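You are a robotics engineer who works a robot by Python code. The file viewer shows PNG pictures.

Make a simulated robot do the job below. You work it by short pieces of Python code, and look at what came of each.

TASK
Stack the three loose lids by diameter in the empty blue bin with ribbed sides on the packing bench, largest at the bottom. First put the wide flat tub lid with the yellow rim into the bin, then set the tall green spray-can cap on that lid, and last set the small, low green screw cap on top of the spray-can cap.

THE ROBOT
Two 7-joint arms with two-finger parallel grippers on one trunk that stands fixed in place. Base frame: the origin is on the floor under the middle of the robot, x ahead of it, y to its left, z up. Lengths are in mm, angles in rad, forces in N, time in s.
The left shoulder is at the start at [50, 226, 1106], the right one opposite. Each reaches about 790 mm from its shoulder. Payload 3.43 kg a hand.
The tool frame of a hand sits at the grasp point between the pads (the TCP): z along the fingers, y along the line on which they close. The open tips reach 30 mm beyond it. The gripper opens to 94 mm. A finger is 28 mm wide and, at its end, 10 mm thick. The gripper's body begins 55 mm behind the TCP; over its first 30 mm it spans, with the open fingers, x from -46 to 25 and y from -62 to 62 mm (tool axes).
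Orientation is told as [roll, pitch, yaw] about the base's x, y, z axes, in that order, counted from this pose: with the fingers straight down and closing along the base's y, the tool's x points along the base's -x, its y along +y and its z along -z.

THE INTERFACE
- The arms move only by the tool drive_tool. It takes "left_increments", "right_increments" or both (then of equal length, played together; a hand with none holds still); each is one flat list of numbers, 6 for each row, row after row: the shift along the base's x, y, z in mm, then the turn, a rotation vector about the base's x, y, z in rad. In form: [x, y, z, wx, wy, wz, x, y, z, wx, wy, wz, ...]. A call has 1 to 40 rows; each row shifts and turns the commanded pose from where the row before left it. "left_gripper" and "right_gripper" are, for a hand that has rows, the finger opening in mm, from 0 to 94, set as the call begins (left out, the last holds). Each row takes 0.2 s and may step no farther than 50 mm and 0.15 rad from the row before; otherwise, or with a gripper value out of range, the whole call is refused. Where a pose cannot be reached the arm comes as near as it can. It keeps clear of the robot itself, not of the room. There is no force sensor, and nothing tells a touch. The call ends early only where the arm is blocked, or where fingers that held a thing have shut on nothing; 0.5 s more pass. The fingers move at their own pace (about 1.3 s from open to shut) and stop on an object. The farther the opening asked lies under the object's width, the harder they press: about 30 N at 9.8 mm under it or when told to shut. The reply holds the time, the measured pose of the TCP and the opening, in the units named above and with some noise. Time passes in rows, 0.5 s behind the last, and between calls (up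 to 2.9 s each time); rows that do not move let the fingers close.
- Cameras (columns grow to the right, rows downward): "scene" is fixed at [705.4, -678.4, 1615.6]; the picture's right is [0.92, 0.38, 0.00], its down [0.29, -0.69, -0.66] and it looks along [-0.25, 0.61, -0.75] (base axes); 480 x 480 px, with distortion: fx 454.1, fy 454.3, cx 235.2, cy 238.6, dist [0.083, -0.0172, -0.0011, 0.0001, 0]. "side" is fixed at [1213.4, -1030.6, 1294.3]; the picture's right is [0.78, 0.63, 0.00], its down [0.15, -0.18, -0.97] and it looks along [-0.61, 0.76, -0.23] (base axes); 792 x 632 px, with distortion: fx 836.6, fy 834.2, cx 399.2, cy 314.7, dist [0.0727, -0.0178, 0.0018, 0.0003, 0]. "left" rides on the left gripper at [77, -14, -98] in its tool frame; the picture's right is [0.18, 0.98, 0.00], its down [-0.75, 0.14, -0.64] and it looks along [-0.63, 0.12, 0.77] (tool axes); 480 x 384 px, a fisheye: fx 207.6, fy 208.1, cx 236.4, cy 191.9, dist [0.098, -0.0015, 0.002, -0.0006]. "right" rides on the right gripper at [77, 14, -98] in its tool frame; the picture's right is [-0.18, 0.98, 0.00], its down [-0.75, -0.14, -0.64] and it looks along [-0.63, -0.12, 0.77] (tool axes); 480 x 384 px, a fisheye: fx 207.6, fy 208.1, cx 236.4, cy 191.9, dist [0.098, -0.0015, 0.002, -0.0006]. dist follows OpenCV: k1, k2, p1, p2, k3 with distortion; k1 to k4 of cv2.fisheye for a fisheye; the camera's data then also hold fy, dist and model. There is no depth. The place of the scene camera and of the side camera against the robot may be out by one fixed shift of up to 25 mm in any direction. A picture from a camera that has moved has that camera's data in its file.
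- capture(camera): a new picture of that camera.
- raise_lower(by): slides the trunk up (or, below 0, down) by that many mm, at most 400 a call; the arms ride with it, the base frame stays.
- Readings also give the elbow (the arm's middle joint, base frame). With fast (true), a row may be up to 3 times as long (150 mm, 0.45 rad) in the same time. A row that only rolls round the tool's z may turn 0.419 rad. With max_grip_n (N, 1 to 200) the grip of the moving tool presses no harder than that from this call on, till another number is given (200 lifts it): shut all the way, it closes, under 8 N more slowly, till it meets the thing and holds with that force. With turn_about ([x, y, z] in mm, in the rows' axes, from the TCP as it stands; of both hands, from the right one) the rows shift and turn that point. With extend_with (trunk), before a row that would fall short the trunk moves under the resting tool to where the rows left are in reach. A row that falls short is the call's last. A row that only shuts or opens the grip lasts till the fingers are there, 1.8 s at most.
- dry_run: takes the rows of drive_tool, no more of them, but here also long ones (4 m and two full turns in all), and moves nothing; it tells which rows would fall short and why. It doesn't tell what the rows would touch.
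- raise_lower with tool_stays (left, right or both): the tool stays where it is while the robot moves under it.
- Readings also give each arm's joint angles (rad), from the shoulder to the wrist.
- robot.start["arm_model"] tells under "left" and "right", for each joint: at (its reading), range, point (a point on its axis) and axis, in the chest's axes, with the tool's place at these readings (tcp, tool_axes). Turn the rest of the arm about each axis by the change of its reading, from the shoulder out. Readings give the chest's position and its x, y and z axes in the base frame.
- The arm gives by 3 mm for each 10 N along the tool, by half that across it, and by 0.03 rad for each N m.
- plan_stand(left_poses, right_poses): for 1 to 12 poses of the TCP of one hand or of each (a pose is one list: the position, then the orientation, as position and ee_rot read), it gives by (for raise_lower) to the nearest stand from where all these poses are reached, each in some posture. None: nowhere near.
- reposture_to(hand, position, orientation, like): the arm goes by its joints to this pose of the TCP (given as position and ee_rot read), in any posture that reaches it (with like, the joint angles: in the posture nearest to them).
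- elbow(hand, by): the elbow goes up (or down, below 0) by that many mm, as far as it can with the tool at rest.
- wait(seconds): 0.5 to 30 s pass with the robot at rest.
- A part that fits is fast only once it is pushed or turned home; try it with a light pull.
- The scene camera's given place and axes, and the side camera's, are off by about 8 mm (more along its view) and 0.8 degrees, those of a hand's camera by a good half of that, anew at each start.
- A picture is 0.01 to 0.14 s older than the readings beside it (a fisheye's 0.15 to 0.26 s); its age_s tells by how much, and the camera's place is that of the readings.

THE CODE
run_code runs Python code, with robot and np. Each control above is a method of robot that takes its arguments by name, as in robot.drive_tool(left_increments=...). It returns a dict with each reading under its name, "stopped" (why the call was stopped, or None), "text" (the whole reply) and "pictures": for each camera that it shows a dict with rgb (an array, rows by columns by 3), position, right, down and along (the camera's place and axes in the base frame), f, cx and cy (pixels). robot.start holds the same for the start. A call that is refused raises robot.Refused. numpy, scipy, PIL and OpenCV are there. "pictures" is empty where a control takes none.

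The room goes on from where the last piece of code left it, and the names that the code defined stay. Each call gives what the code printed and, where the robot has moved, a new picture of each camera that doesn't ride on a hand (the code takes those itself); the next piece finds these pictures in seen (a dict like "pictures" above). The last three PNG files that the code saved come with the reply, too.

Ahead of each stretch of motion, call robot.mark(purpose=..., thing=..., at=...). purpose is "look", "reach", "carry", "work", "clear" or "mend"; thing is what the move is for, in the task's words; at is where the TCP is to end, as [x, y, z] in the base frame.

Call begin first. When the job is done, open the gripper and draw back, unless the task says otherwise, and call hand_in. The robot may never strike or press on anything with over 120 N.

Request:
begin()

```text
The code runs in /workdir/runs/start0.
time: 0.0
left_position: [346.3, -10.6, 1235.2]
left_ee_rot: [0.001, 0.0, 0.0]
left_opening: 93.9
left_joint angles: [2.204, 0.131, -1.295, 1.33, -0.986, 2.011, -1.719]
left_elbow: [292.4, 243.6, 1291.0]
right_position: [261.8, -315.6, 1214.0]
right_ee_rot: [0.001, -0.001, 0.0]
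right_opening: 93.9
right_joint angles: [0.162, 2.187, 0.559, 1.916, -0.688, 1.916, -2.499]
right_elbow: [34.8, -469.1, 1291.4]
trunk travel left (down, up): [-133.0, 134.0]
chest position: [-1.1, -2.4, 1105.4]
chest axes: [[1.0, -0.0002, 0.0], [0.0002, 1.0, 0.0], [0.0, 0.0, 1.0]]
at 0 s; pictures: scene, side
```

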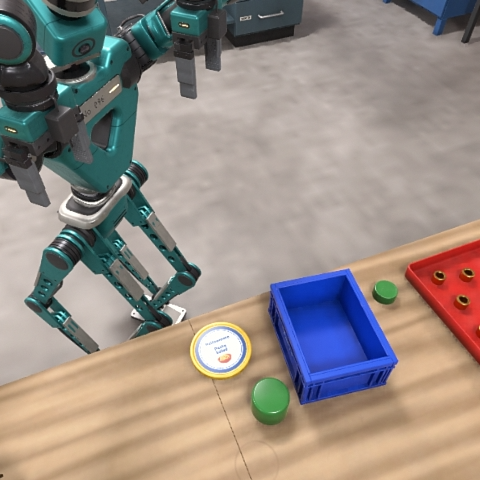

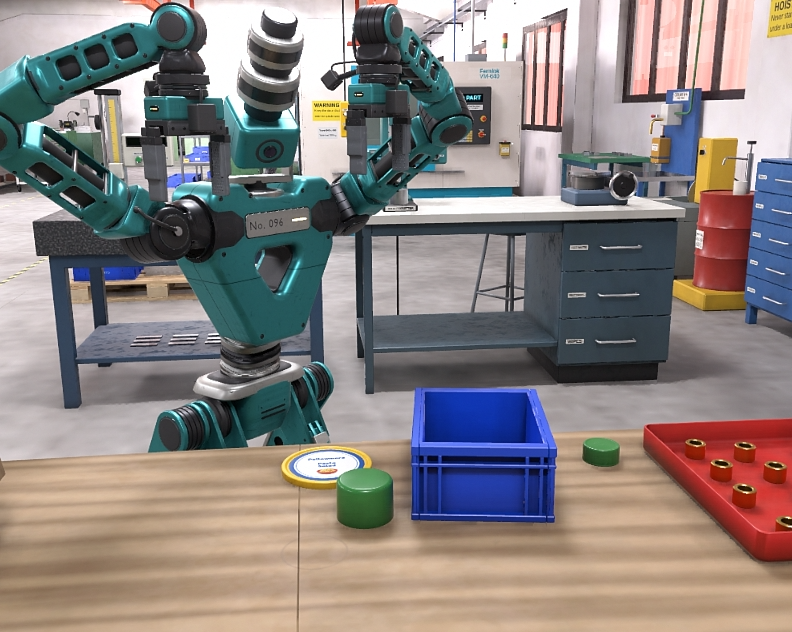

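```python
import cv2, pprint
from PIL import Image
s=robot.start
print(s.keys())
pprint.pprint(s['arm_model'])
P={}
for c in ['scene','side','left','right']:
    r=robot.capture(camera=c)
    p=r['pictures'][c]; P[c]=p
    print(c,{k:v for k,v in p.items() if k!='rgb'})
def save(name,img,sc=1):
    im=Image.fromarray(img)
    if sc!=1: im=im.resize((int(im.width*sc),int(im.height*sc)),Image.BICUBIC)
    im.save(name)
save('l.png',P['left']['rgb'],2);save('r.png',P['right']['rgb'],2)
save('sc.png',P['scene']['rgb'][240:460,160:440],4)
```

```text
dict_keys(['stopped', 'text', 'time', 'left_position', 'left_ee_rot', 'left_opening', 'left_joint angles', 'left_elbow', 'right_position', 'right_ee_rot', 'right_opening', 'right_joint angles', 'right_elbow', 'trunk travel left (down, up)', 'chest position', 'chest axes', 'pictures', 'arm_model'])
{'left': {'at': [2.20418,
                 0.13125,
                 -1.29538,
                 1.32924,
                 -0.98611,
                 2.00992,
                 -1.71863],
          'axis': [[0.0, -1.0, 0.0],
                   [-0.5919, 0.0, 0.806],
                   [-0.7991, -0.1309, -0.5868],
                   [0.5982, -0.2696, -0.7546],
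                   [-0.1335, 0.895, -0.4256],
                   [0.9891, 0.1475, 0.0],
                   [-0.0001, 0.0005, 1.0]],
          'point': [[50.0, 161.2, 0.0],
                    [50.0, 225.6, 0.0],
                    [122.8, 237.5, 53.5],
                    [291.6, 246.3, 184.1],
                    [319.9, 169.2, 234.2],
                    [346.6, -9.7, 319.2],
                    [346.6, -9.7, 264.2]],
          'range': [[-1.15192, 2.96706],
                    [-0.40143, 2.56563],
                    [-2.56563, 2.56563],
                    [0.03491, 2.51327],
                    [-2.86234, 2.86234],
                    [-2.00713, 2.00713],
                    [-3.00197, 3.00197]],
          'slides': [False, False, False, False, False, False, False],
          'tcp': [346.7, -9.8, 129.2],
          'tool_axes': [[-1.0, -0.0003, -0.0001],
                        [-0.0003, 1.0, -0.0005],
                        [0.0001, -0.0005, -1.0]]},
 'right': {'at': [0.16301,
                  2.18637,
                  0.55781,
                  1.91567,
                  -0.68801,
                  1.91567,
                  -2.49931],
           'axis': [[0.0, -1.0, 0.0],
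                    [-0.9867, 0.0, -0.1623],
                    [-0.0938, -0.8164, 0.5698],
                    [-0.6347, 0.49, 0.5976],
                    [0.7536, 0.5636, 0.3383],
                    [-0.5989, 0.8008, 0.0],
                    [0.0001, 0.0001, -1.0]],
           'point': [[50.0, -161.2, 0.0],
                     [50.0, -225.6, 0.0],
                     [41.5, -300.0, 51.9],
                     [36.9, -467.5, 184.4],
                     [111.2, -427.8, 230.8],
                     [261.8, -315.1, 298.4],
                     [261.8, -315.1, 243.4]],
           'range': [[-1.15192, 2.96706],
                     [-0.40143, 2.56563],
                     [-2.56563, 2.56563],
                     [0.03491, 2.51327],
                     [-2.86234, 2.86234],
                     [-2.00713, 2.00713],
                     [-3.00197, 3.00197]],
           'slides': [False, False, False, False, False, False, False],
           'tcp': [261.9, -315.1, 108.4],
           'tool_axes': [[-1.0, 0.0001, -0.0001],
                         [0.0001, 1.0, 0.0001],
                         [0.0001, 0.0001, -1.0]]}}
scene {'position': array([ 705.4, -678.4, 1615.6]), 'right': array([0.9241, 0.3821, 0.    ]), 'down': array([ 0.2865, -0.693 , -0.6616]), 'along': array([-0.2528,  0.6114, -0.7499]), 'f': 454.1, 'cx': 235.2, 'cy': 238.6, 'fy': 454.3, 'dist': array([ 0.083 , -0.0172, -0.0011,  0.0001,  0.    ]), 'model': 'radial', 'age_s': 0.033}
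side {'position': array([ 1213.4, -1030.6,  1294.3]), 'right': array([0.7774, 0.6289, 0.    ]), 'down': array([ 0.147 , -0.1817, -0.9723]), 'along': array([-0.6115,  0.7559, -0.2338]), 'f': 836.6, 'cx': 399.2, 'cy': 314.7, 'fy': 834.2, 'dist': array([ 0.0727, -0.0178,  0.0018,  0.0003,  0.    ]), 'model': 'radial', 'age_s': 0.05}
left {'position': array([ 270.6,  -25.1, 1332.7]), 'right': array([-0.1832,  0.9831, -0.0012]), 'down': array([0.7534, 0.1411, 0.6422]), 'along': array([ 0.6315,  0.1168, -0.7666]), 'f': 207.6, 'cx': 236.4, 'cy': 191.9, 'fy': 208.1, 'dist': array([ 0.098 , -0.0015,  0.002 , -0.0006]), 'model': 'fisheye', 'age_s': 0.177}
right {'position': array([ 183.6, -299.5, 1311.3]), 'right': array([1.844e-01, 9.829e-01, 1.000e-04]), 'down': array([ 0.753 , -0.1413,  0.6428]), 'along': array([ 0.6317, -0.1184, -0.766 ]), 'f': 207.6, 'cx': 236.4, 'cy': 191.9, 'fy': 208.1, 'dist': array([ 0.098 , -0.0015,  0.002 , -0.0006]), 'model': 'fisheye', 'age_s': 0.233}
at 0 s; pictures: l.png, r.png, sc.png
```

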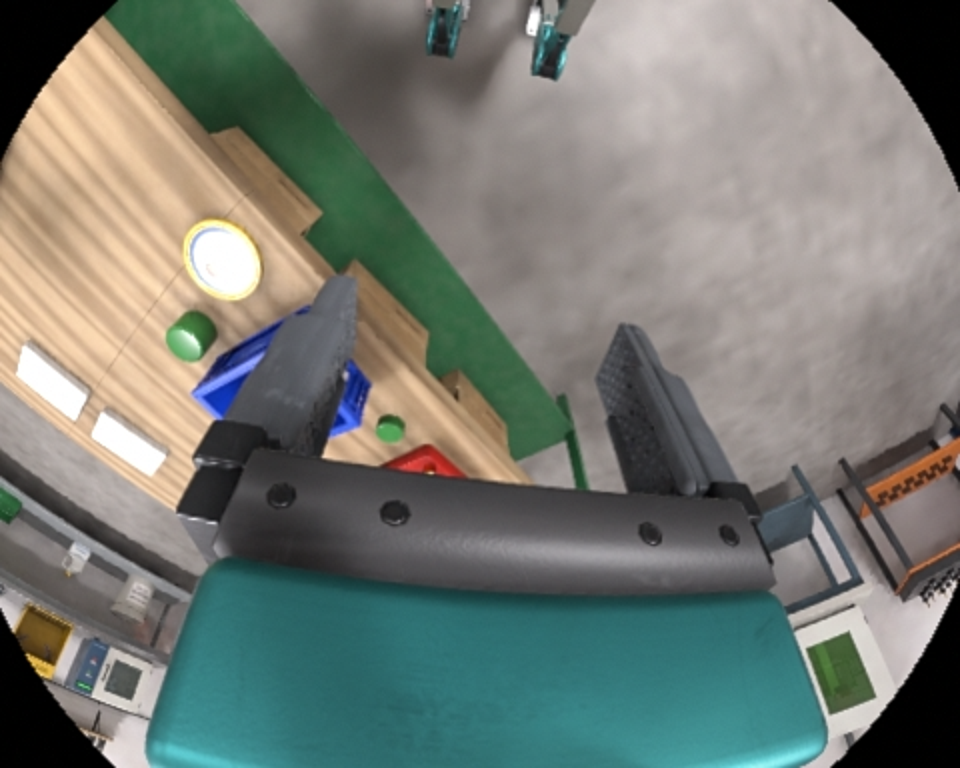

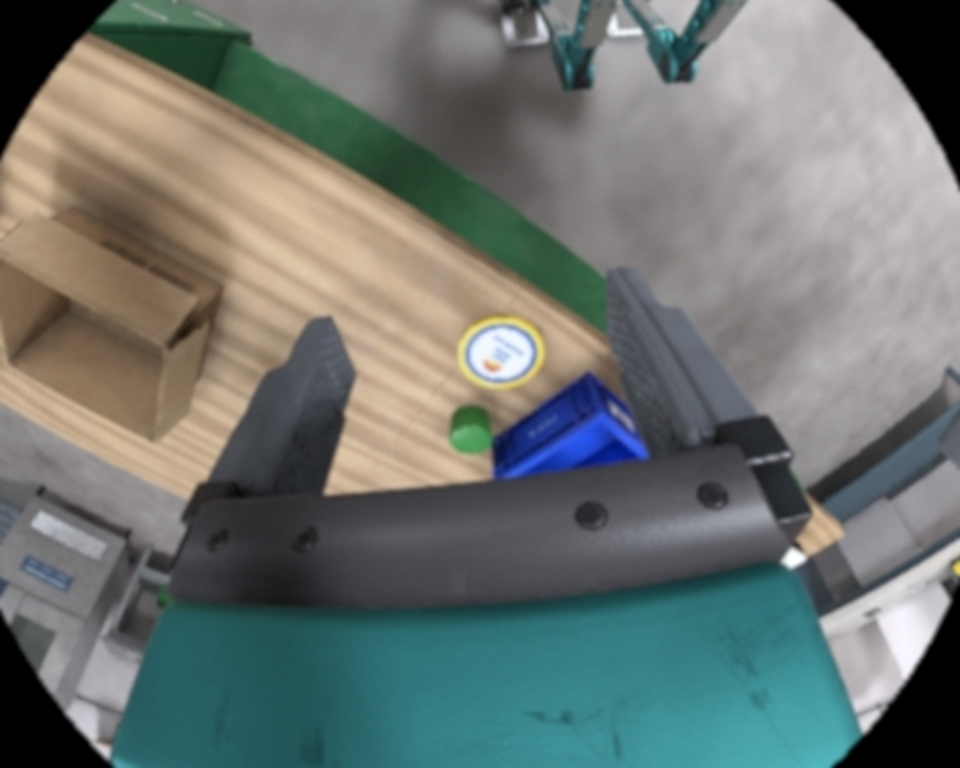

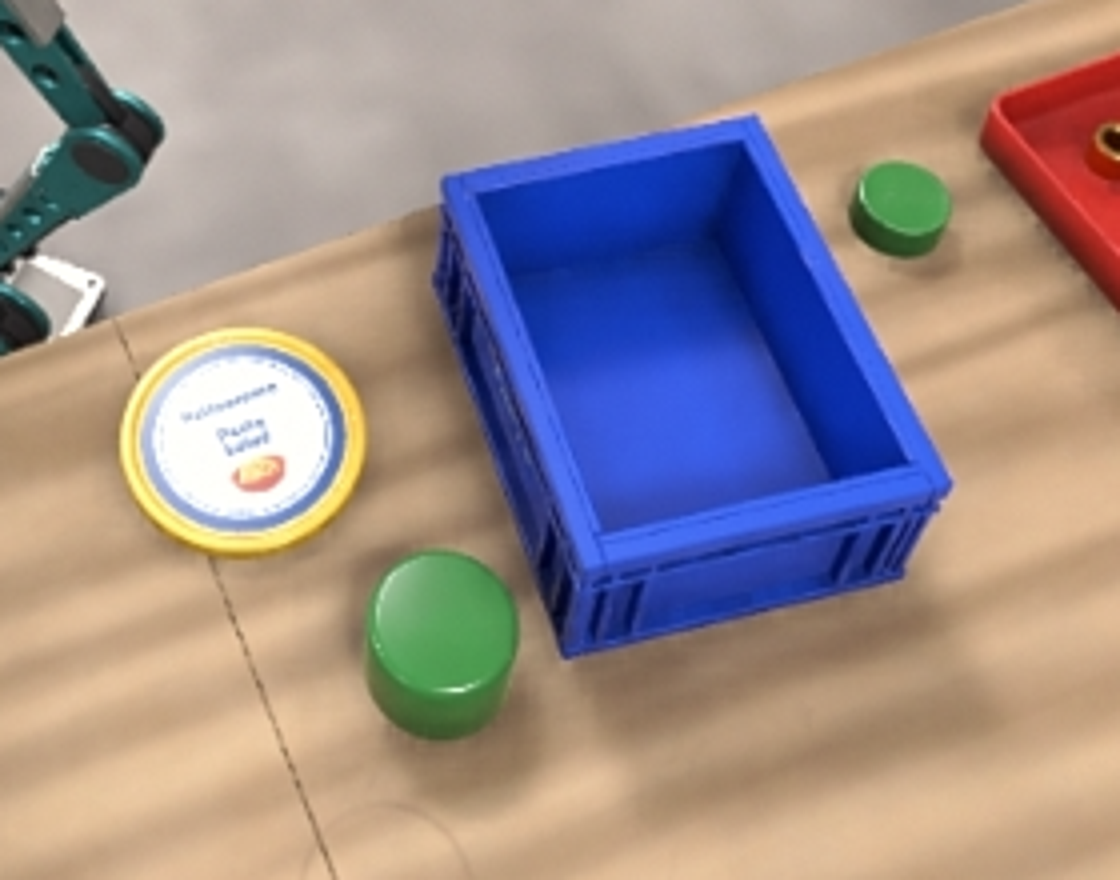

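```python
def KD(p): return np.array([[p['f'],0,p['cx']],[0,p['fy'],p['cy']],[0,0,1.]]),np.array(p['dist'],float)
def Rm(p):
    R=np.stack([p['right'],p['down'],p['along']],1); u,_,v=np.linalg.svd(R); return u@v
def ray(p,uv):
    K,D=KD(p); uv=np.array(uv,float).reshape(-1,1,2)
    n=(cv2.fisheye.undistortPoints(uv,K,D) if p['model']=='fisheye' else cv2.undistortPoints(uv,K,D)).reshape(-1,2)
    d=np.c_[n,np.ones(len(n))]@Rm(p).T
    return d/np.linalg.norm(d,axis=1,keepdims=True)
def proj(p,X):
    K,D=KD(p); X=(np.array(X,float).reshape(-1,3)-p['position'])@Rm(p)
    if p['model']=='fisheye':
        r=np.hypot(X[:,0],X[:,1]); th=np.arctan2(r,X[:,2]); td=th*(1+D[0]*th**2+D[1]*th**4+D[2]*th**6+D[3]*th**8)
        return np.c_[K[0,0]*td*X[:,0]/r+K[0,2],K[1,1]*td*X[:,1]/r+K[1,2]]
    return cv2.projectPoints(X.reshape(-1,1,3),np.zeros(3),np.zeros(3),K,D)[0].reshape(-1,2)
def tri(obs):
    A=np.zeros((3,3));b=np.zeros(3)
    for p,uv in obs:
        d=ray(p,uv)[0];M=np.eye(3)-np.outer(d,d);A+=M;b+=M@p['position']
    X=np.linalg.solve(A,b)
    return X,[np.linalg.norm(np.cross(X-p['position'],ray(p,uv)[0])) for p,uv in obs]
def onz(p,uv,z):
    d=ray(p,uv); return p['position']+d*((z-p['position'][2])/d[:,2:3])
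def avg(c,n=8):
    ps=[robot.capture(camera=c)['pictures'][c] for i in range(n)]
    p=dict(ps[-1]); p['rgb']=np.mean([q['rgb'] for q in ps],0).round().astype(np.uint8)
    for k in ['position','right','down','along']: p[k]=np.mean([q[k] for q in ps],0)
    return p
def crop(name,p,x0,y0,x1,y1,sc,pts=None,grid=10):
    im=cv2.resize(p['rgb'][y0:y1,x0:x1],None,fx=sc,fy=sc,interpolation=cv2.INTER_CUBIC)
    if grid:
        for x in range((x0//grid+1)*grid,x1,grid):
            X=int((x-x0+.5)*sc); cv2.line(im,(X,0),(X,8),(0,0,0),1); cv2.putText(im,str(x),(X-12,20),0,0.35,(0,0,0),1)
        for y in range((y0//grid+1)*grid,y1,grid):
            Y=int((y-y0+.5)*sc); cv2.line(im,(0,Y),(8,Y),(0,0,0),1); cv2.putText(im,str(y),(10,Y+4),0,0.35,(0,0,0),1)
    if pts is not None:
        for u,v in pts: cv2.circle(im,(int((u-x0+.5)*sc),int((v-y0+.5)*sc)),1,(255,0,0),-1)
    Image.fromarray(im).save(name)
for c in P: P[c]=avg(c)
P0=dict(P)
crop('a.png',P['side'],270,430,410,540,8)
crop('b.png',P['side'],400,375,640,535,5)
crop('c.png',P['scene'],180,310,310,435,8)
```

```text
at 0 s; pictures: a.png, b.png, c.png
```

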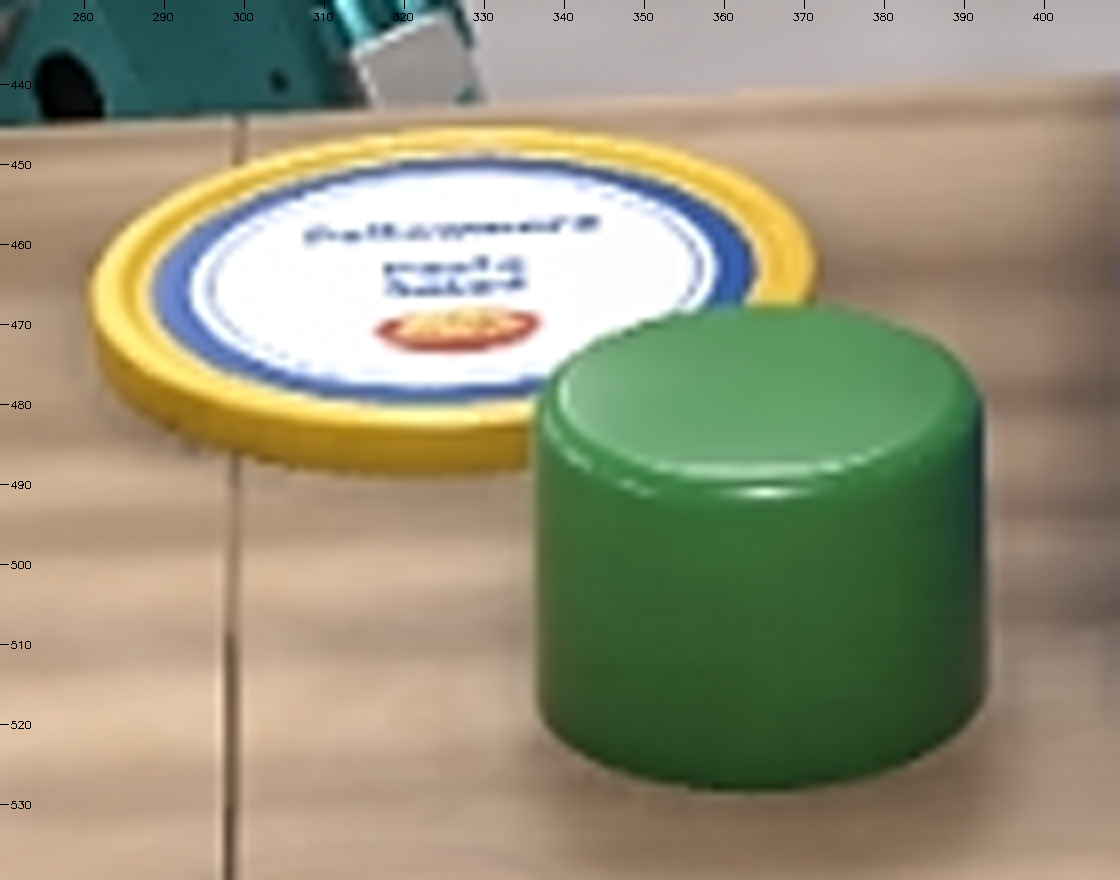

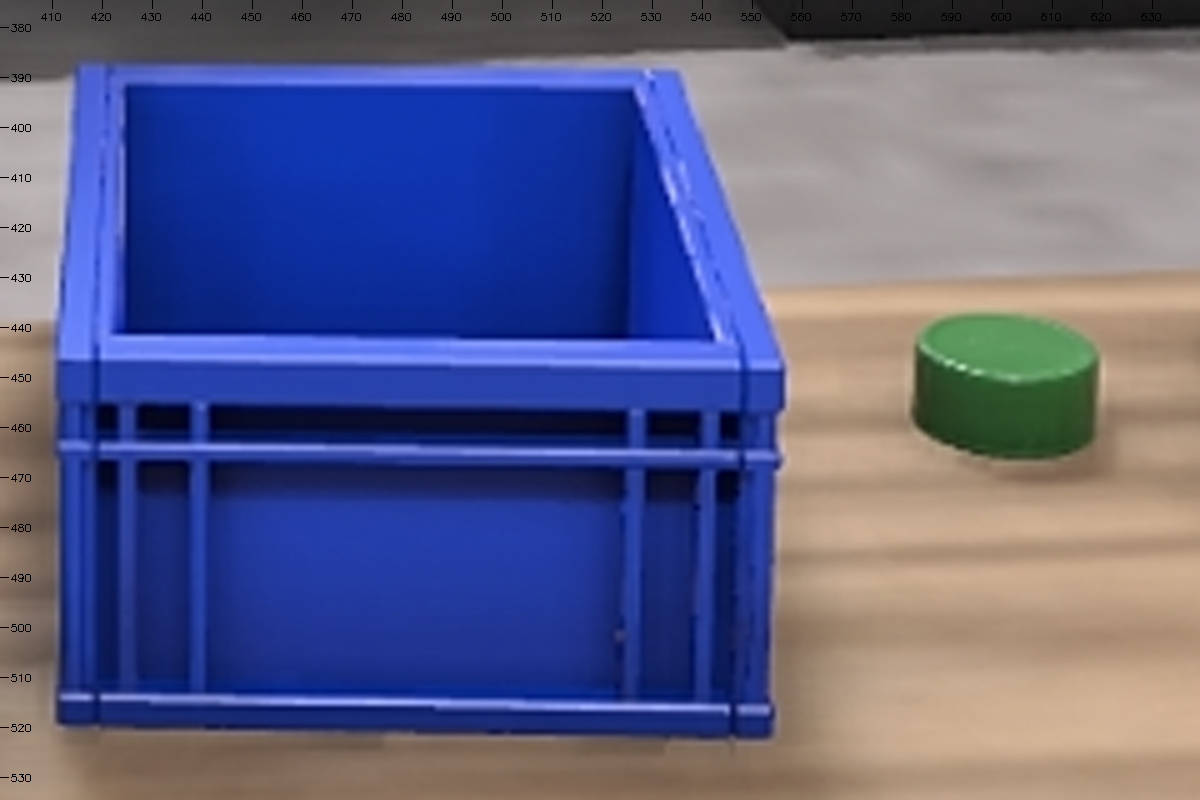

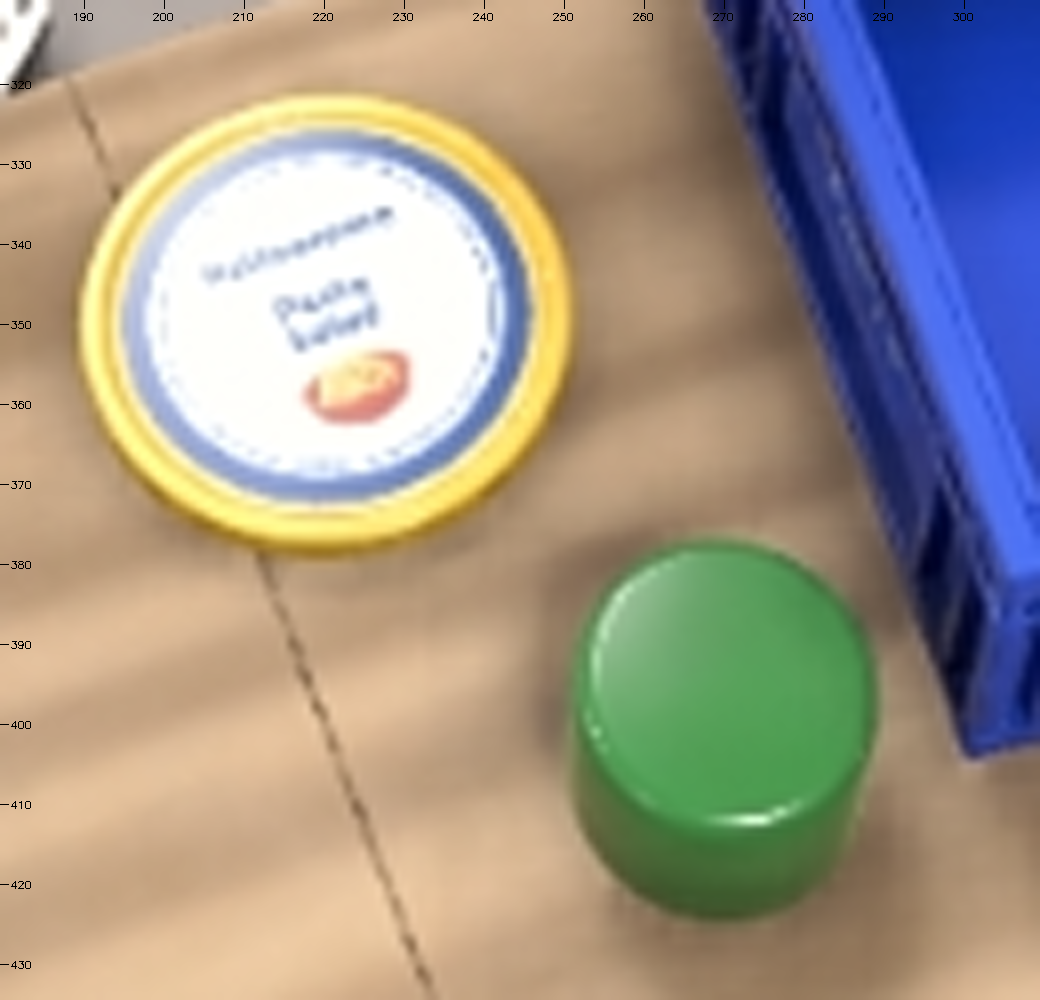

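```python
crop('a.png',P['scene'],260,260,410,410,7)
crop('b.png',P['left'],70,90,220,240,7)
crop('c.png',P['right'],210,135,340,250,8)
```

```text
at 0 s; pictures: a.png, b.png, c.png
```

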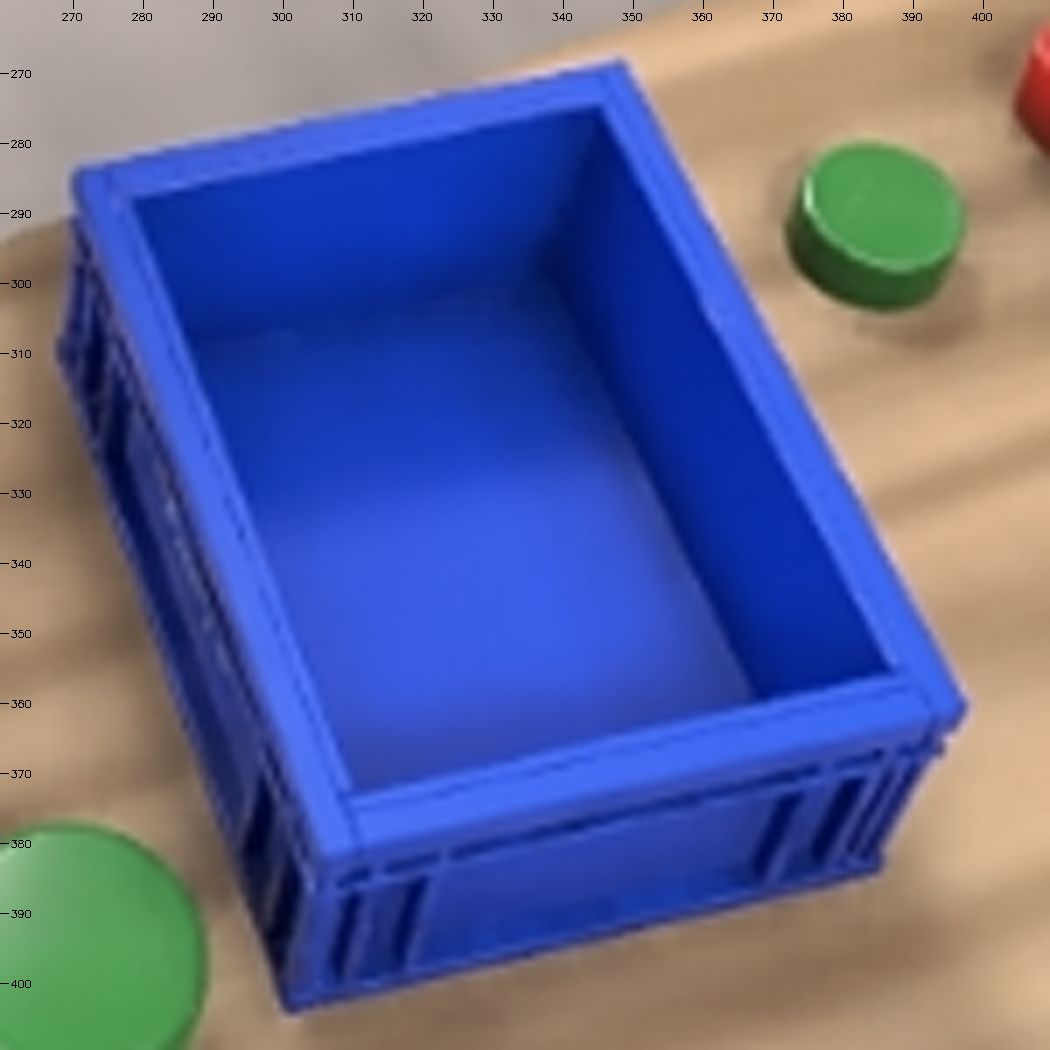

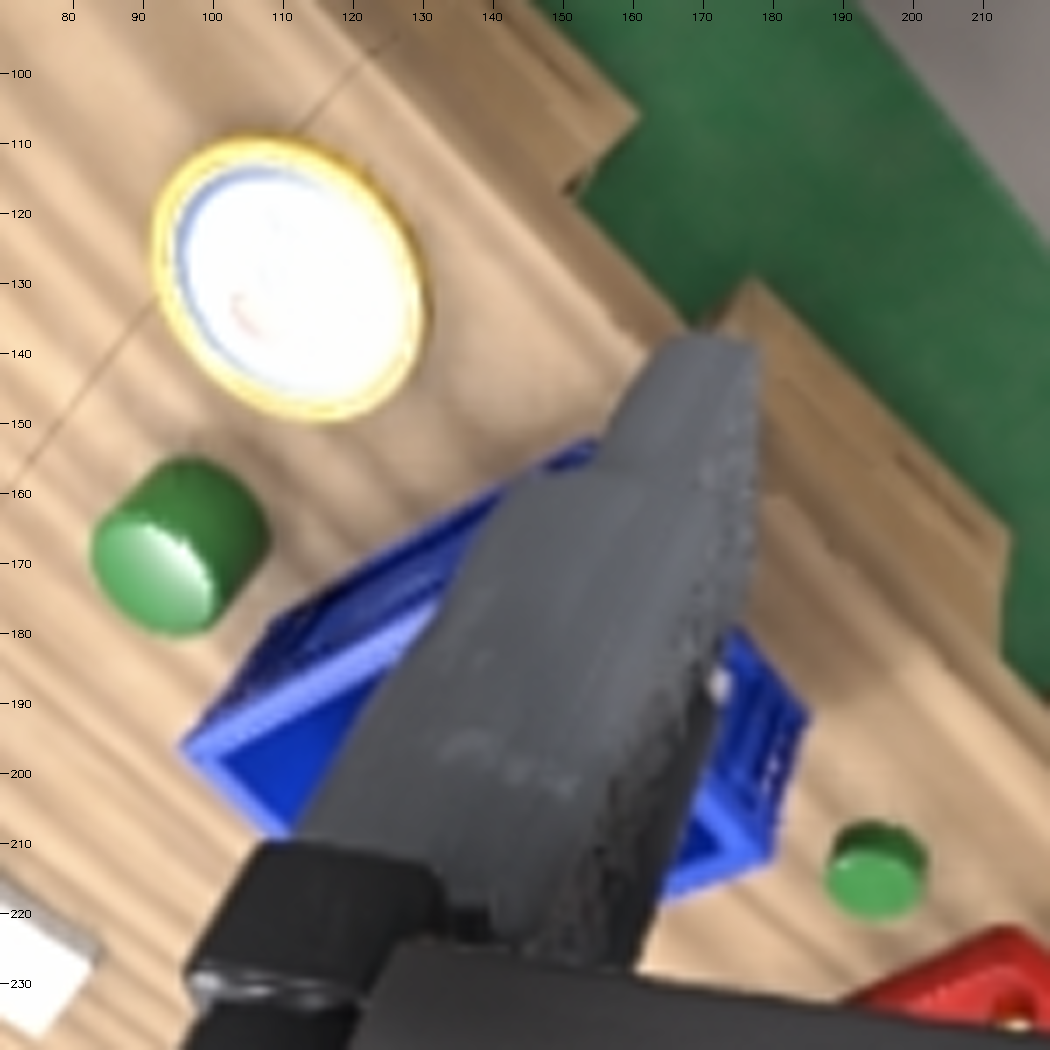

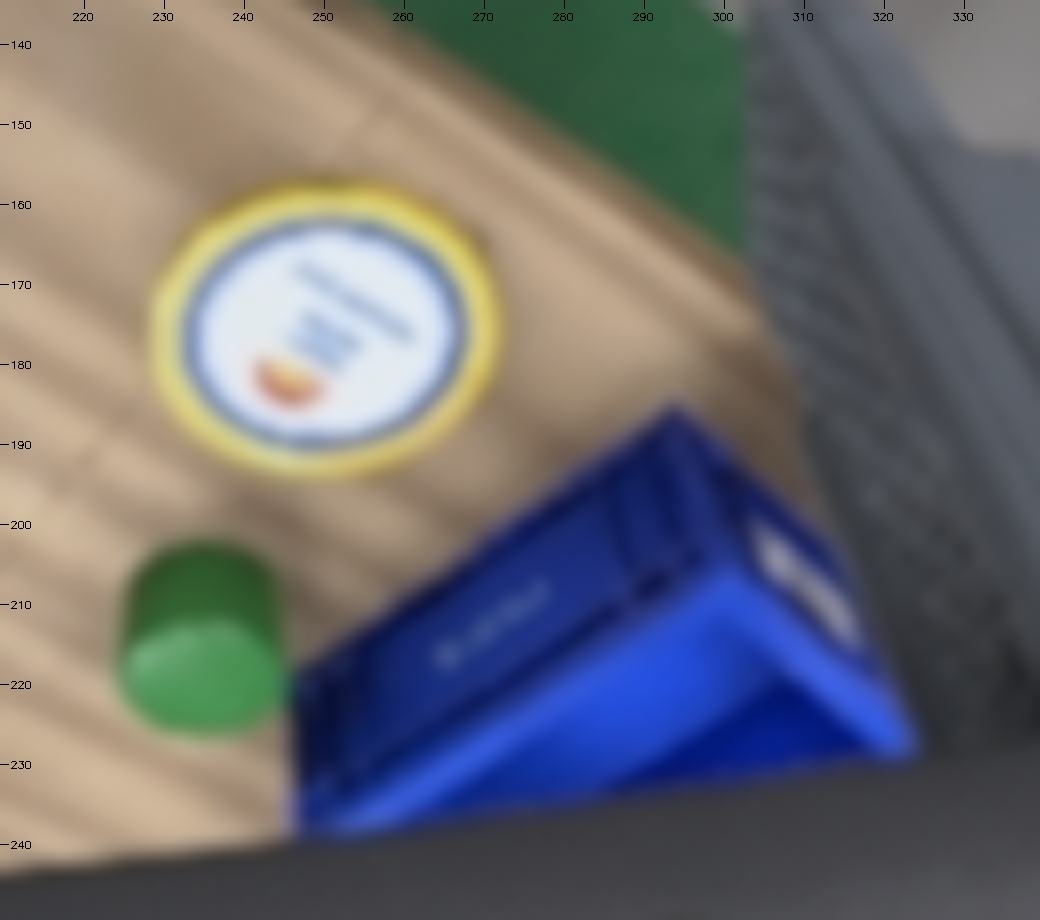

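```python
np.set_printoptions(precision=1,suppress=True)
OBS={
'lid':dict(scene=(220.4,349.0),side=(326.3,464.0),left=(111,129.3),right=(250.2,176)),
'spray':dict(scene=(270.6,395.0),side=(364.3,478.8),right=(235,219.5),left=(92.5,171.5)),
'small':dict(scene=(385.8,289),side=(601,444),left=(194.6,216.3)),
'A':dict(scene=(270,284),side=(415,387.3),right=(300.5,206)),
'B':dict(scene=(348.7,268),side=(535.5,388.7),left=(180,212)),
'C':dict(scene=(397.8,360),side=(556.3,447.7)),
'D':dict(scene=(305,382),side=(411,446.5),left=(95.3,196.3)),
'A0':dict(scene=(267.5,310),right=(293.8,184.5)),
'D0':dict(scene=(300.8,404.3),side=(411.3,519.3),left=(108,178.5)),
'C0':dict(scene=(385.3,383.8),side=(554.3,522)),
'seam':dict(scene=(188.5,319),side=(299.7,444),left=(126,95),right=(258.5,145)),
}
for k,o in OBS.items():
    X,e=tri([(P[c],uv) for c,uv in o.items()]); print(k,X,np.array(e))
    if 'side' in o: print('    fixed only',tri([(P[c],o[c]) for c in ['scene','side']]))
tips=[]
for h in ['left','right']:
    t=np.array(s[h+'_position'])
    for sy in (-1,1):
        for dx in (-7,7):
            for dy in (47,57): tips.append(t+[dx,sy*dy,-30])
crop('a.png',P['scene'],0,0,250,220,4,proj(P['scene'],tips))
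crop('b.png',P['side'],120,90,440,220,4,proj(P['side'],tips))
```

```text
lid [ 518.3 -318.6  854. ] [8.4 6.3 3.4 6.7]
    fixed only (array([ 528.3, -325.4,  866.6]), [np.float64(2.3431481881985694), np.float64(2.343148188198655)])
spray [ 638.1 -382.   892.8] [6.2 4.4 7.4 3.8]
    fixed only (array([ 642.8, -383.6,  900.2]), [np.float64(2.058880493813956), np.float64(2.0588804938141374)])
small [777.3 -74.  872.4] [6.6 5.  4.2]
    fixed only (array([779.9, -87.7, 881.8]), [np.float64(1.5369378726968503), np.float64(1.5369378726969378)])
A [ 572.9 -204.2  939.7] [5.3 5.  4.9]
    fixed only (array([ 579.3, -212.4,  948.7]), [np.float64(1.1699129424670194), np.float64(1.1699129424669545)])
B [ 697.8 -107.7  938.9] [5.7 5.3 3.7]
    fixed only (array([ 702.1, -120.3,  948.1]), [np.float64(0.8028920846576825), np.float64(0.8028920846575103)])
C [ 813.6 -268.8  944.2] [0.3 0.3]
    fixed only (array([ 813.6, -268.8,  944.2]), [np.float64(0.25543731756351135), np.float64(0.25543731756368643)])
D [ 687.2 -357.9  939.1] [2.4 2.1 1.8]
    fixed only (array([ 689.1, -360.8,  942.8]), [np.float64(0.88398955035256), np.float64(0.8839895503523657)])
A0 [ 575.8 -200.2  841.4] [2.1 2.1]
D0 [ 688.6 -358.4  853.8] [3.4 2.1 2.4]
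    fixed only (array([ 690.9, -361. ,  858. ]), [np.float64(1.6828529363881854), np.float64(1.6828529363884455)])
C0 [ 814.9 -269.   858. ] [0.3 0.3]
    fixed only (array([ 814.9, -269. ,  858. ]), [np.float64(0.3310193633177533), np.float64(0.331019363317769)])
seam [ 430.4 -278.6  843.3] [10.1  8.6 10.4 10.7]
    fixed only (array([ 444.9, -289.1,  860.5]), [np.float64(3.1384490149348783), np.float64(3.1384490149348583)])
at 0 s; pictures: a.png, b.png
```

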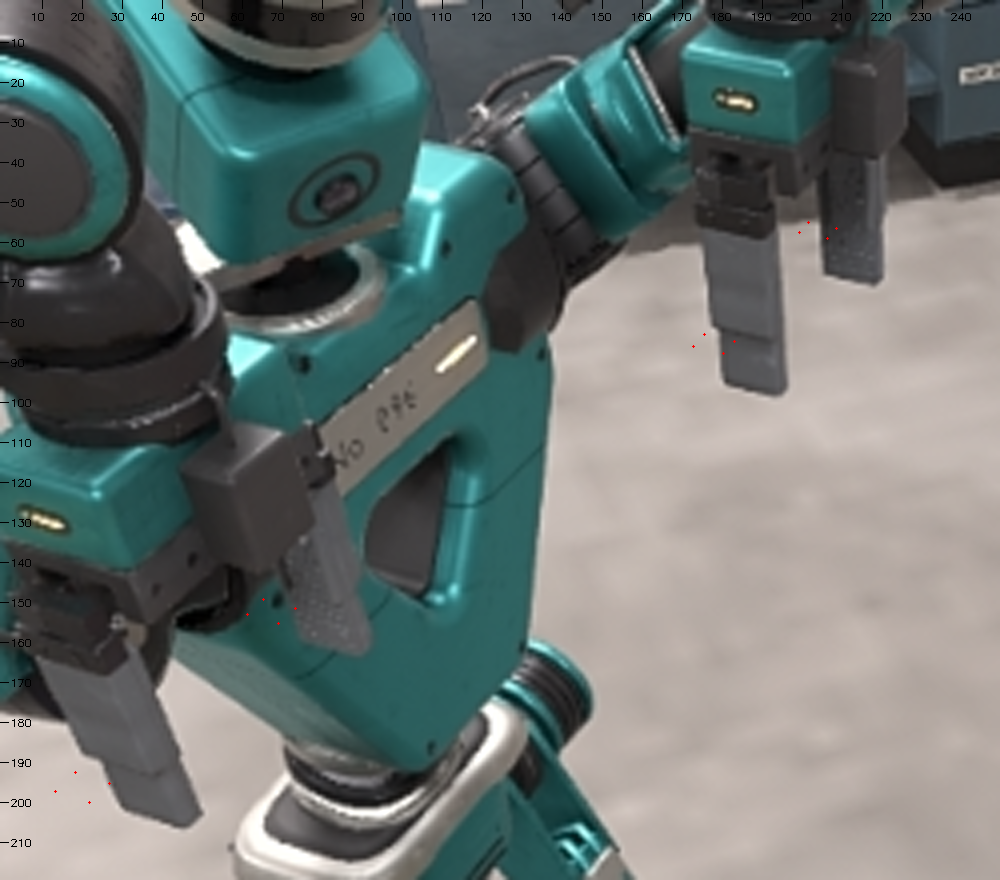

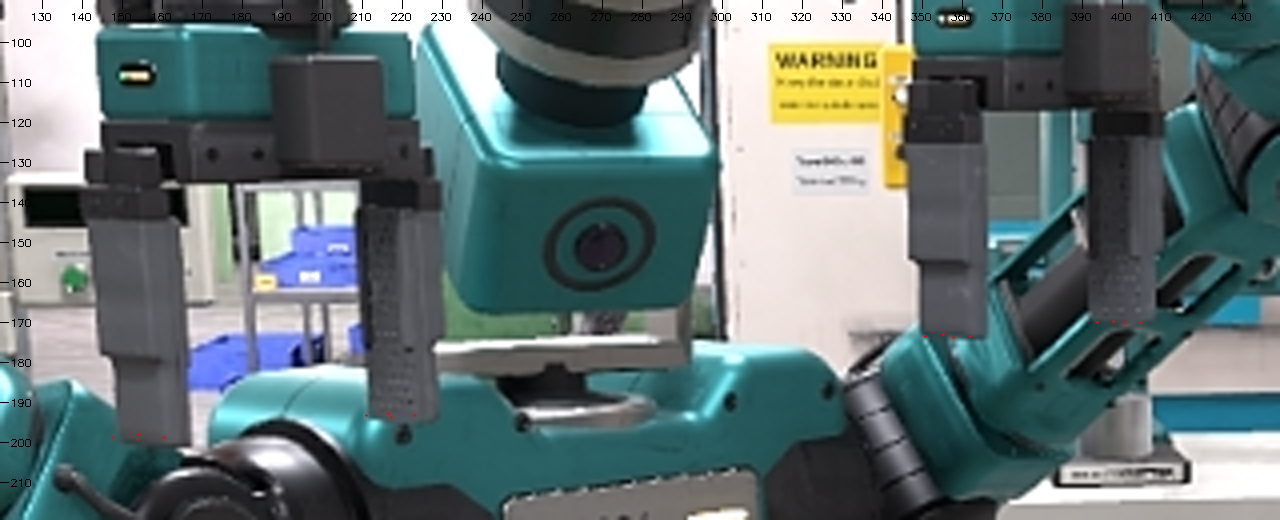

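```python
from scipy.optimize import least_squares
from scipy.spatial.transform import Rotation as Rot
def adj(p,d):
    q=dict(p); R=Rot.from_rotvec(d[3:6]).as_matrix()@Rm(p)
    q['position']=p['position']+d[:3]; q['right'],q['down'],q['along']=R.T; return q
L=np.array(s['left_position']);Rr=np.array(s['right_position'])
ANCH=[(Rr+[0,-52,-30],dict(scene=(38.5,202.5),side=(158.5,200.3))),(Rr+[0,52,-30],dict(scene=(83,160.5),side=(220.5,194))),
(L+[0,-52,-30],dict(scene=(188.3,96),side=(358,174))),(L+[0,52,-30],dict(scene=(213,68.3),side=(400.3,170.5)))]
cams=['scene','side','left','right'];keys=list(OBS)
X0=np.array([tri([(P0[c],uv) for c,uv in OBS[k].items()])[0] for k in keys])
def unpack(x):
    sh=x[24:27];Q={}
    for i,c in enumerate(cams):
        d=x[6*i:6*i+6].copy(); d[3:]/=1000
        if i<2:d[:3]+=sh
        Q[c]=adj(P0[c],d)
    return Q,dict(zip(keys,x[27:].reshape(-1,3)))
def res(x):
    Q,X=unpack(x);r=[]
    for k in keys:
        for c,uv in OBS[k].items(): r+=list((proj(Q[c],X[k])[0]-uv)/0.6)
    for Xa,o in ANCH:
        for c,uv in o.items(): r+=list((proj(Q[c],Xa)[0]-uv)/0.8)
    for i in range(4):
        sc=1 if i<2 else .55
        r+=list(x[6*i:6*i+3]/(6*sc))+list(x[6*i+3:6*i+6]/(10*sc))
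    r+=list(x[24:27]/13)
    r+=[(X[a][2]-X['A'][2])/.5 for a in 'BCD']+[(X[a][2]-X['D0'][2])/.7 for a in ['A0','C0','seam']]
    return np.array(r)
sol=least_squares(res,np.r_[np.zeros(27),X0.ravel()],loss='soft_l1')
Q,X=unpack(sol.x);print(sol.cost,sol.x[:27].reshape(-1,3))
for k in X:print(k,X[k])
print(res(sol.x))
for a,b in ['AB','BC','CD','DA']: print(a,b,np.linalg.norm(X[a]-X[b]))
z=X['lid'][2]
print('lid d',np.linalg.norm(np.diff(onz(Q['scene'],[(189.3,350),(251.3,348)],z),axis=0)),np.linalg.norm(np.diff(onz(Q['side'],[(280.7,466),(371.8,462)],z),axis=0)))
print('spray d',np.linalg.norm(np.diff(onz(Q['side'],[(336.3,480),(392.7,479)],X['spray'][2]),axis=0)))
print('small d',np.linalg.norm(np.diff(onz(Q['side'],[(582.8,444.5),(619.4,444.5)],X['small'][2]),axis=0)))
```

```text
22.29651283944744 [[ -2.4  -5.9   8.8]
 [  9.2   3.5   3.1]
 [  1.9   2.3  -3.7]
 [ -5.5  -1.2  -4.3]
 [  0.1  -3.4   1. ]
 [ -3.7   2.7   0.4]
 [  0.3   2.6  -0.1]
 [  1.   -0.6   1.9]
 [ -2.1 -14.2  11.1]]
lid [ 512.6 -320.2  857.3]
spray [ 633.  -383.5  894.7]
small [773.7 -74.3 873.2]
A [ 565.1 -201.9  940.4]
B [ 692.8 -107.3  940.5]
C [ 809.5 -265.8  940.3]
D [ 682.2 -361.3  940.1]
A0 [ 565.4 -201.5  851.8]
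D0 [ 682.9 -360.9  851.8]
C0 [ 810.4 -265.6  851.8]
seam [ 425.9 -282.7  851.1]
[-0.4 -1.   0.2  0.5 -0.1 -0.1 -0.4  0.9 -0.5 -0.2  0.2  0.3  0.3  0.4
 -0.6  0.   0.6 -0.  -0.3  0.   0.2 -0.2 -0.1 -0.1  0.1  0.6 -0.  -0.4
  0.2  0.1 -0.5  0.5  1.   0.5 -0.1  0.2  0.1 -0.2  1.3  0.1 -0.2 -1.1
 -0.4 -0.8  0.3 -0.3 -0.6 -0.4 -0.5  0.5  0.4  0.2  1.4 -1.5  0.1 -0.
 -0.1 -0.  -0.5  0.1 -0.  -0.5 -6.8  3.6  2.1 -0.3  0.6  0.3 -0.2 -0.1
 -0.3 -0.1 -0.1  0.4 -0.3  0.   0.4 -0.3 -0.4  0.1  0.2 -0.6 -0.4 -1.
  1.5  0.9  0.4  0.3  0.3  0.4 -0.6 -0.5 -0.1 -0.4  0.  -1.   0.3 -0.7
  0.5  0.1  0.1  0.8 -0.   0.2 -0.1  0.3 -0.2 -1.1  0.9  0.2 -0.1 -0.5
  0.  -0.  -0.9]
A B 158.97164532913436
B C 196.83878005754192
C D 159.11188357364702
D A 197.75035596633498
lid d 116.79060030361502 116.64768230520237
spray d 63.58249843922818
small d 47.565706242301395
at 0 s; pictures: none, as the robot has not moved
```

```python
zt=851
print('edge scene',onz(Q['scene'],[(188.5,319),(266,291.8),(338,267),(160,328.5)],zt))
print('edge side',onz(Q['side'],[(270,445.2),(299.7,444),(405,438.8),(560,431.5),(638,428.7)],zt))
print('inner scene',onz(Q['scene'],[(278.5,288),(345.5,274.7),(387.5,355.3),(310,372.7)],940.3))
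print('inner side',onz(Q['side'],[(424.5,391.3),(527,392),(543.5,442.5),(423.5,441.3)],940.3))
crop('a.png',P['side'],120,0,260,210,5)
crop('b.png',P['side'],305,0,445,190,5)
crop('c.png',P['scene'],0,0,260,220,4)
```

```text
edge scene [[ 426.3 -282.3  851. ]
 [ 546.8 -160.5  851. ]
 [ 669.4  -37.3  851. ]
 [ 384.4 -322.9  851. ]]
edge side [[ 397.2 -311.4  851. ]
 [ 426.5 -283.3  851. ]
 [ 529.3 -178.5  851. ]
 [ 685.5  -18.2  851. ]
 [ 767.1   62.2  851. ]]
inner scene [[ 583.  -204.6  940.3]
 [ 690.7 -125.4  940.3]
 [ 792.8 -263.7  940.3]
 [ 684.  -343.5  940.3]]
inner side [[ 583.6 -205.7  940.3]
 [ 690.3 -124.2  940.3]
 [ 791.5 -261.9  940.3]
 [ 685.5 -342.6  940.3]]
at 0 s; pictures: a.png, b.png, c.png
```

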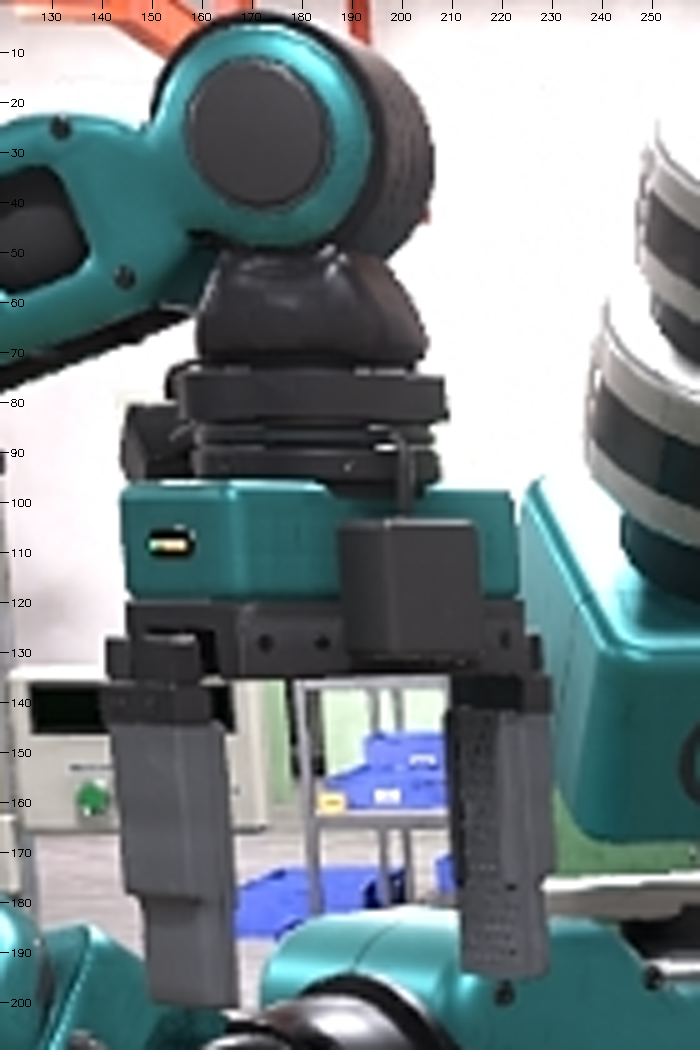

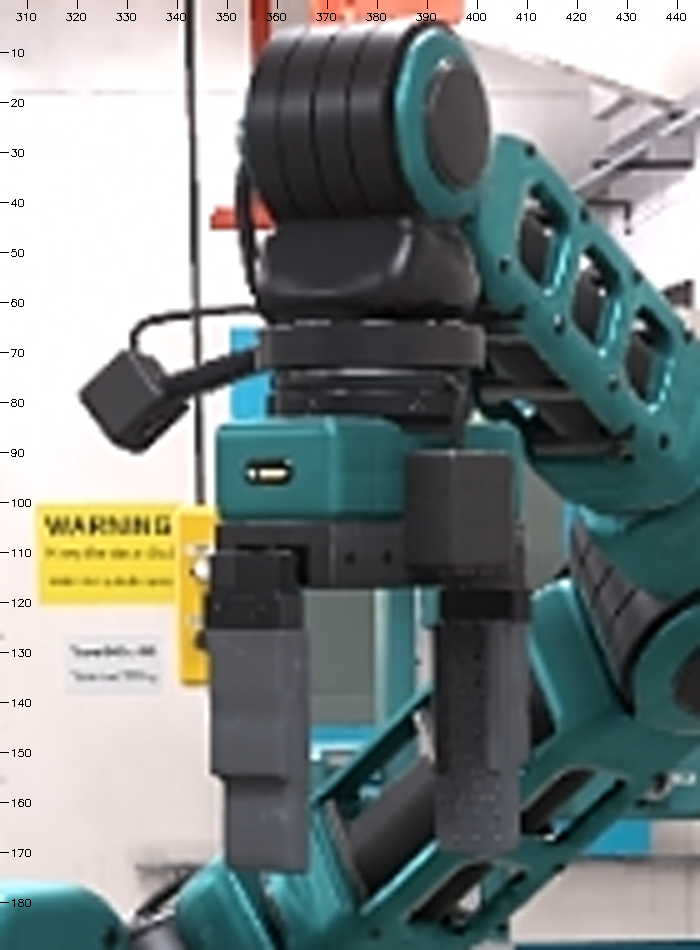

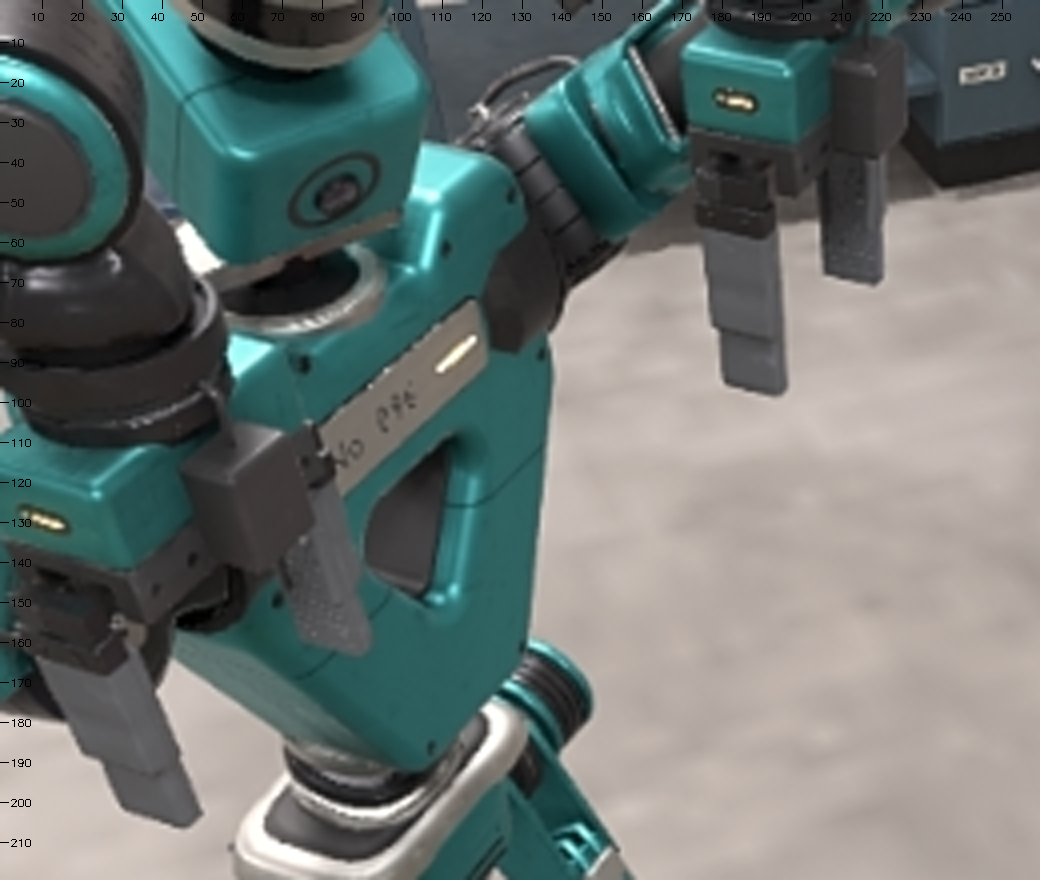

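```python
R0=np.diag([-1.,1,-1])
def Rof(rpy): return Rot.from_euler('xyz',rpy).as_matrix()@R0
def rpyof(R): return Rot.from_matrix(R@R0.T).as_euler('xyz')
def gboxes(w,hand='right'):
    B=[]
    def bx(x0,x1,y0,y1,z0,z1,n): B.append((n,np.array([x0+x1,y0+y1,z0+z1])/2,np.abs([x1-x0,y1-y0,z1-z0])/2,np.eye(3)))
    for sg in(-1,1):
        bx(-11.5,11.5,sg*w/2,sg*(w/2+10),1,30,'tip%d'%sg)
        bx(-14,14,sg*w/2,sg*(w/2+13),-44,1,'fing%d'%sg)
        bx(-14,14,sg*w/2,sg*(w/2+15),-62,-44,'carr%d'%sg)
    bx(-20,20,-51,51,-75,-55,'rail')
    bx(-25,25,-50,50,-107,-75,'body')
    bx(-46,-25,-16,16,-96,-60,'box')
    bx(-33,33,-33,33,-220,-107,'wrist')
    sg=1 if hand=='right' else -1
    Rc=np.array([[-.18*sg,.98,0],[-.75,-.14*sg,-.64],[-.63,-.12*sg,.77]]).T
    B.append(('cam',np.array([77,14*sg,-98])-Rc[:,2]*13,np.array([13,13,13.]),Rc))
    return B
import itertools
CO=np.array(list(itertools.product([-1,1],repeat=3)))
ED=[(i,j) for i in range(8) for j in range(i) if np.abs(CO[i]-CO[j]).sum()==2]
def gpts(w,hand='right',step=3):
    pts=[];names=[]
    for n,c,h,R in gboxes(w,hand):
        V=(CO*h)@R.T+c
        for i,j in ED:
            m=max(2,int(np.linalg.norm(V[i]-V[j])/step)+1)
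            pts+=list(np.linspace(V[i],V[j],m));names+=[n]*m
    return np.array(pts),np.array(names)
gp=np.r_[gpts(94)[0]@R0.T+Rr,gpts(94,'left')[0]@R0.T+L]
crop('a.png',Q['side'],120,60,260,210,7,proj(Q['side'],gp))
crop('b.png',Q['side'],305,50,445,190,7,proj(Q['side'],gp))
crop('c.png',Q['scene'],0,0,260,220,4,proj(Q['scene'],gp))
```

```text
at 0 s; pictures: a.png, b.png, c.png
```

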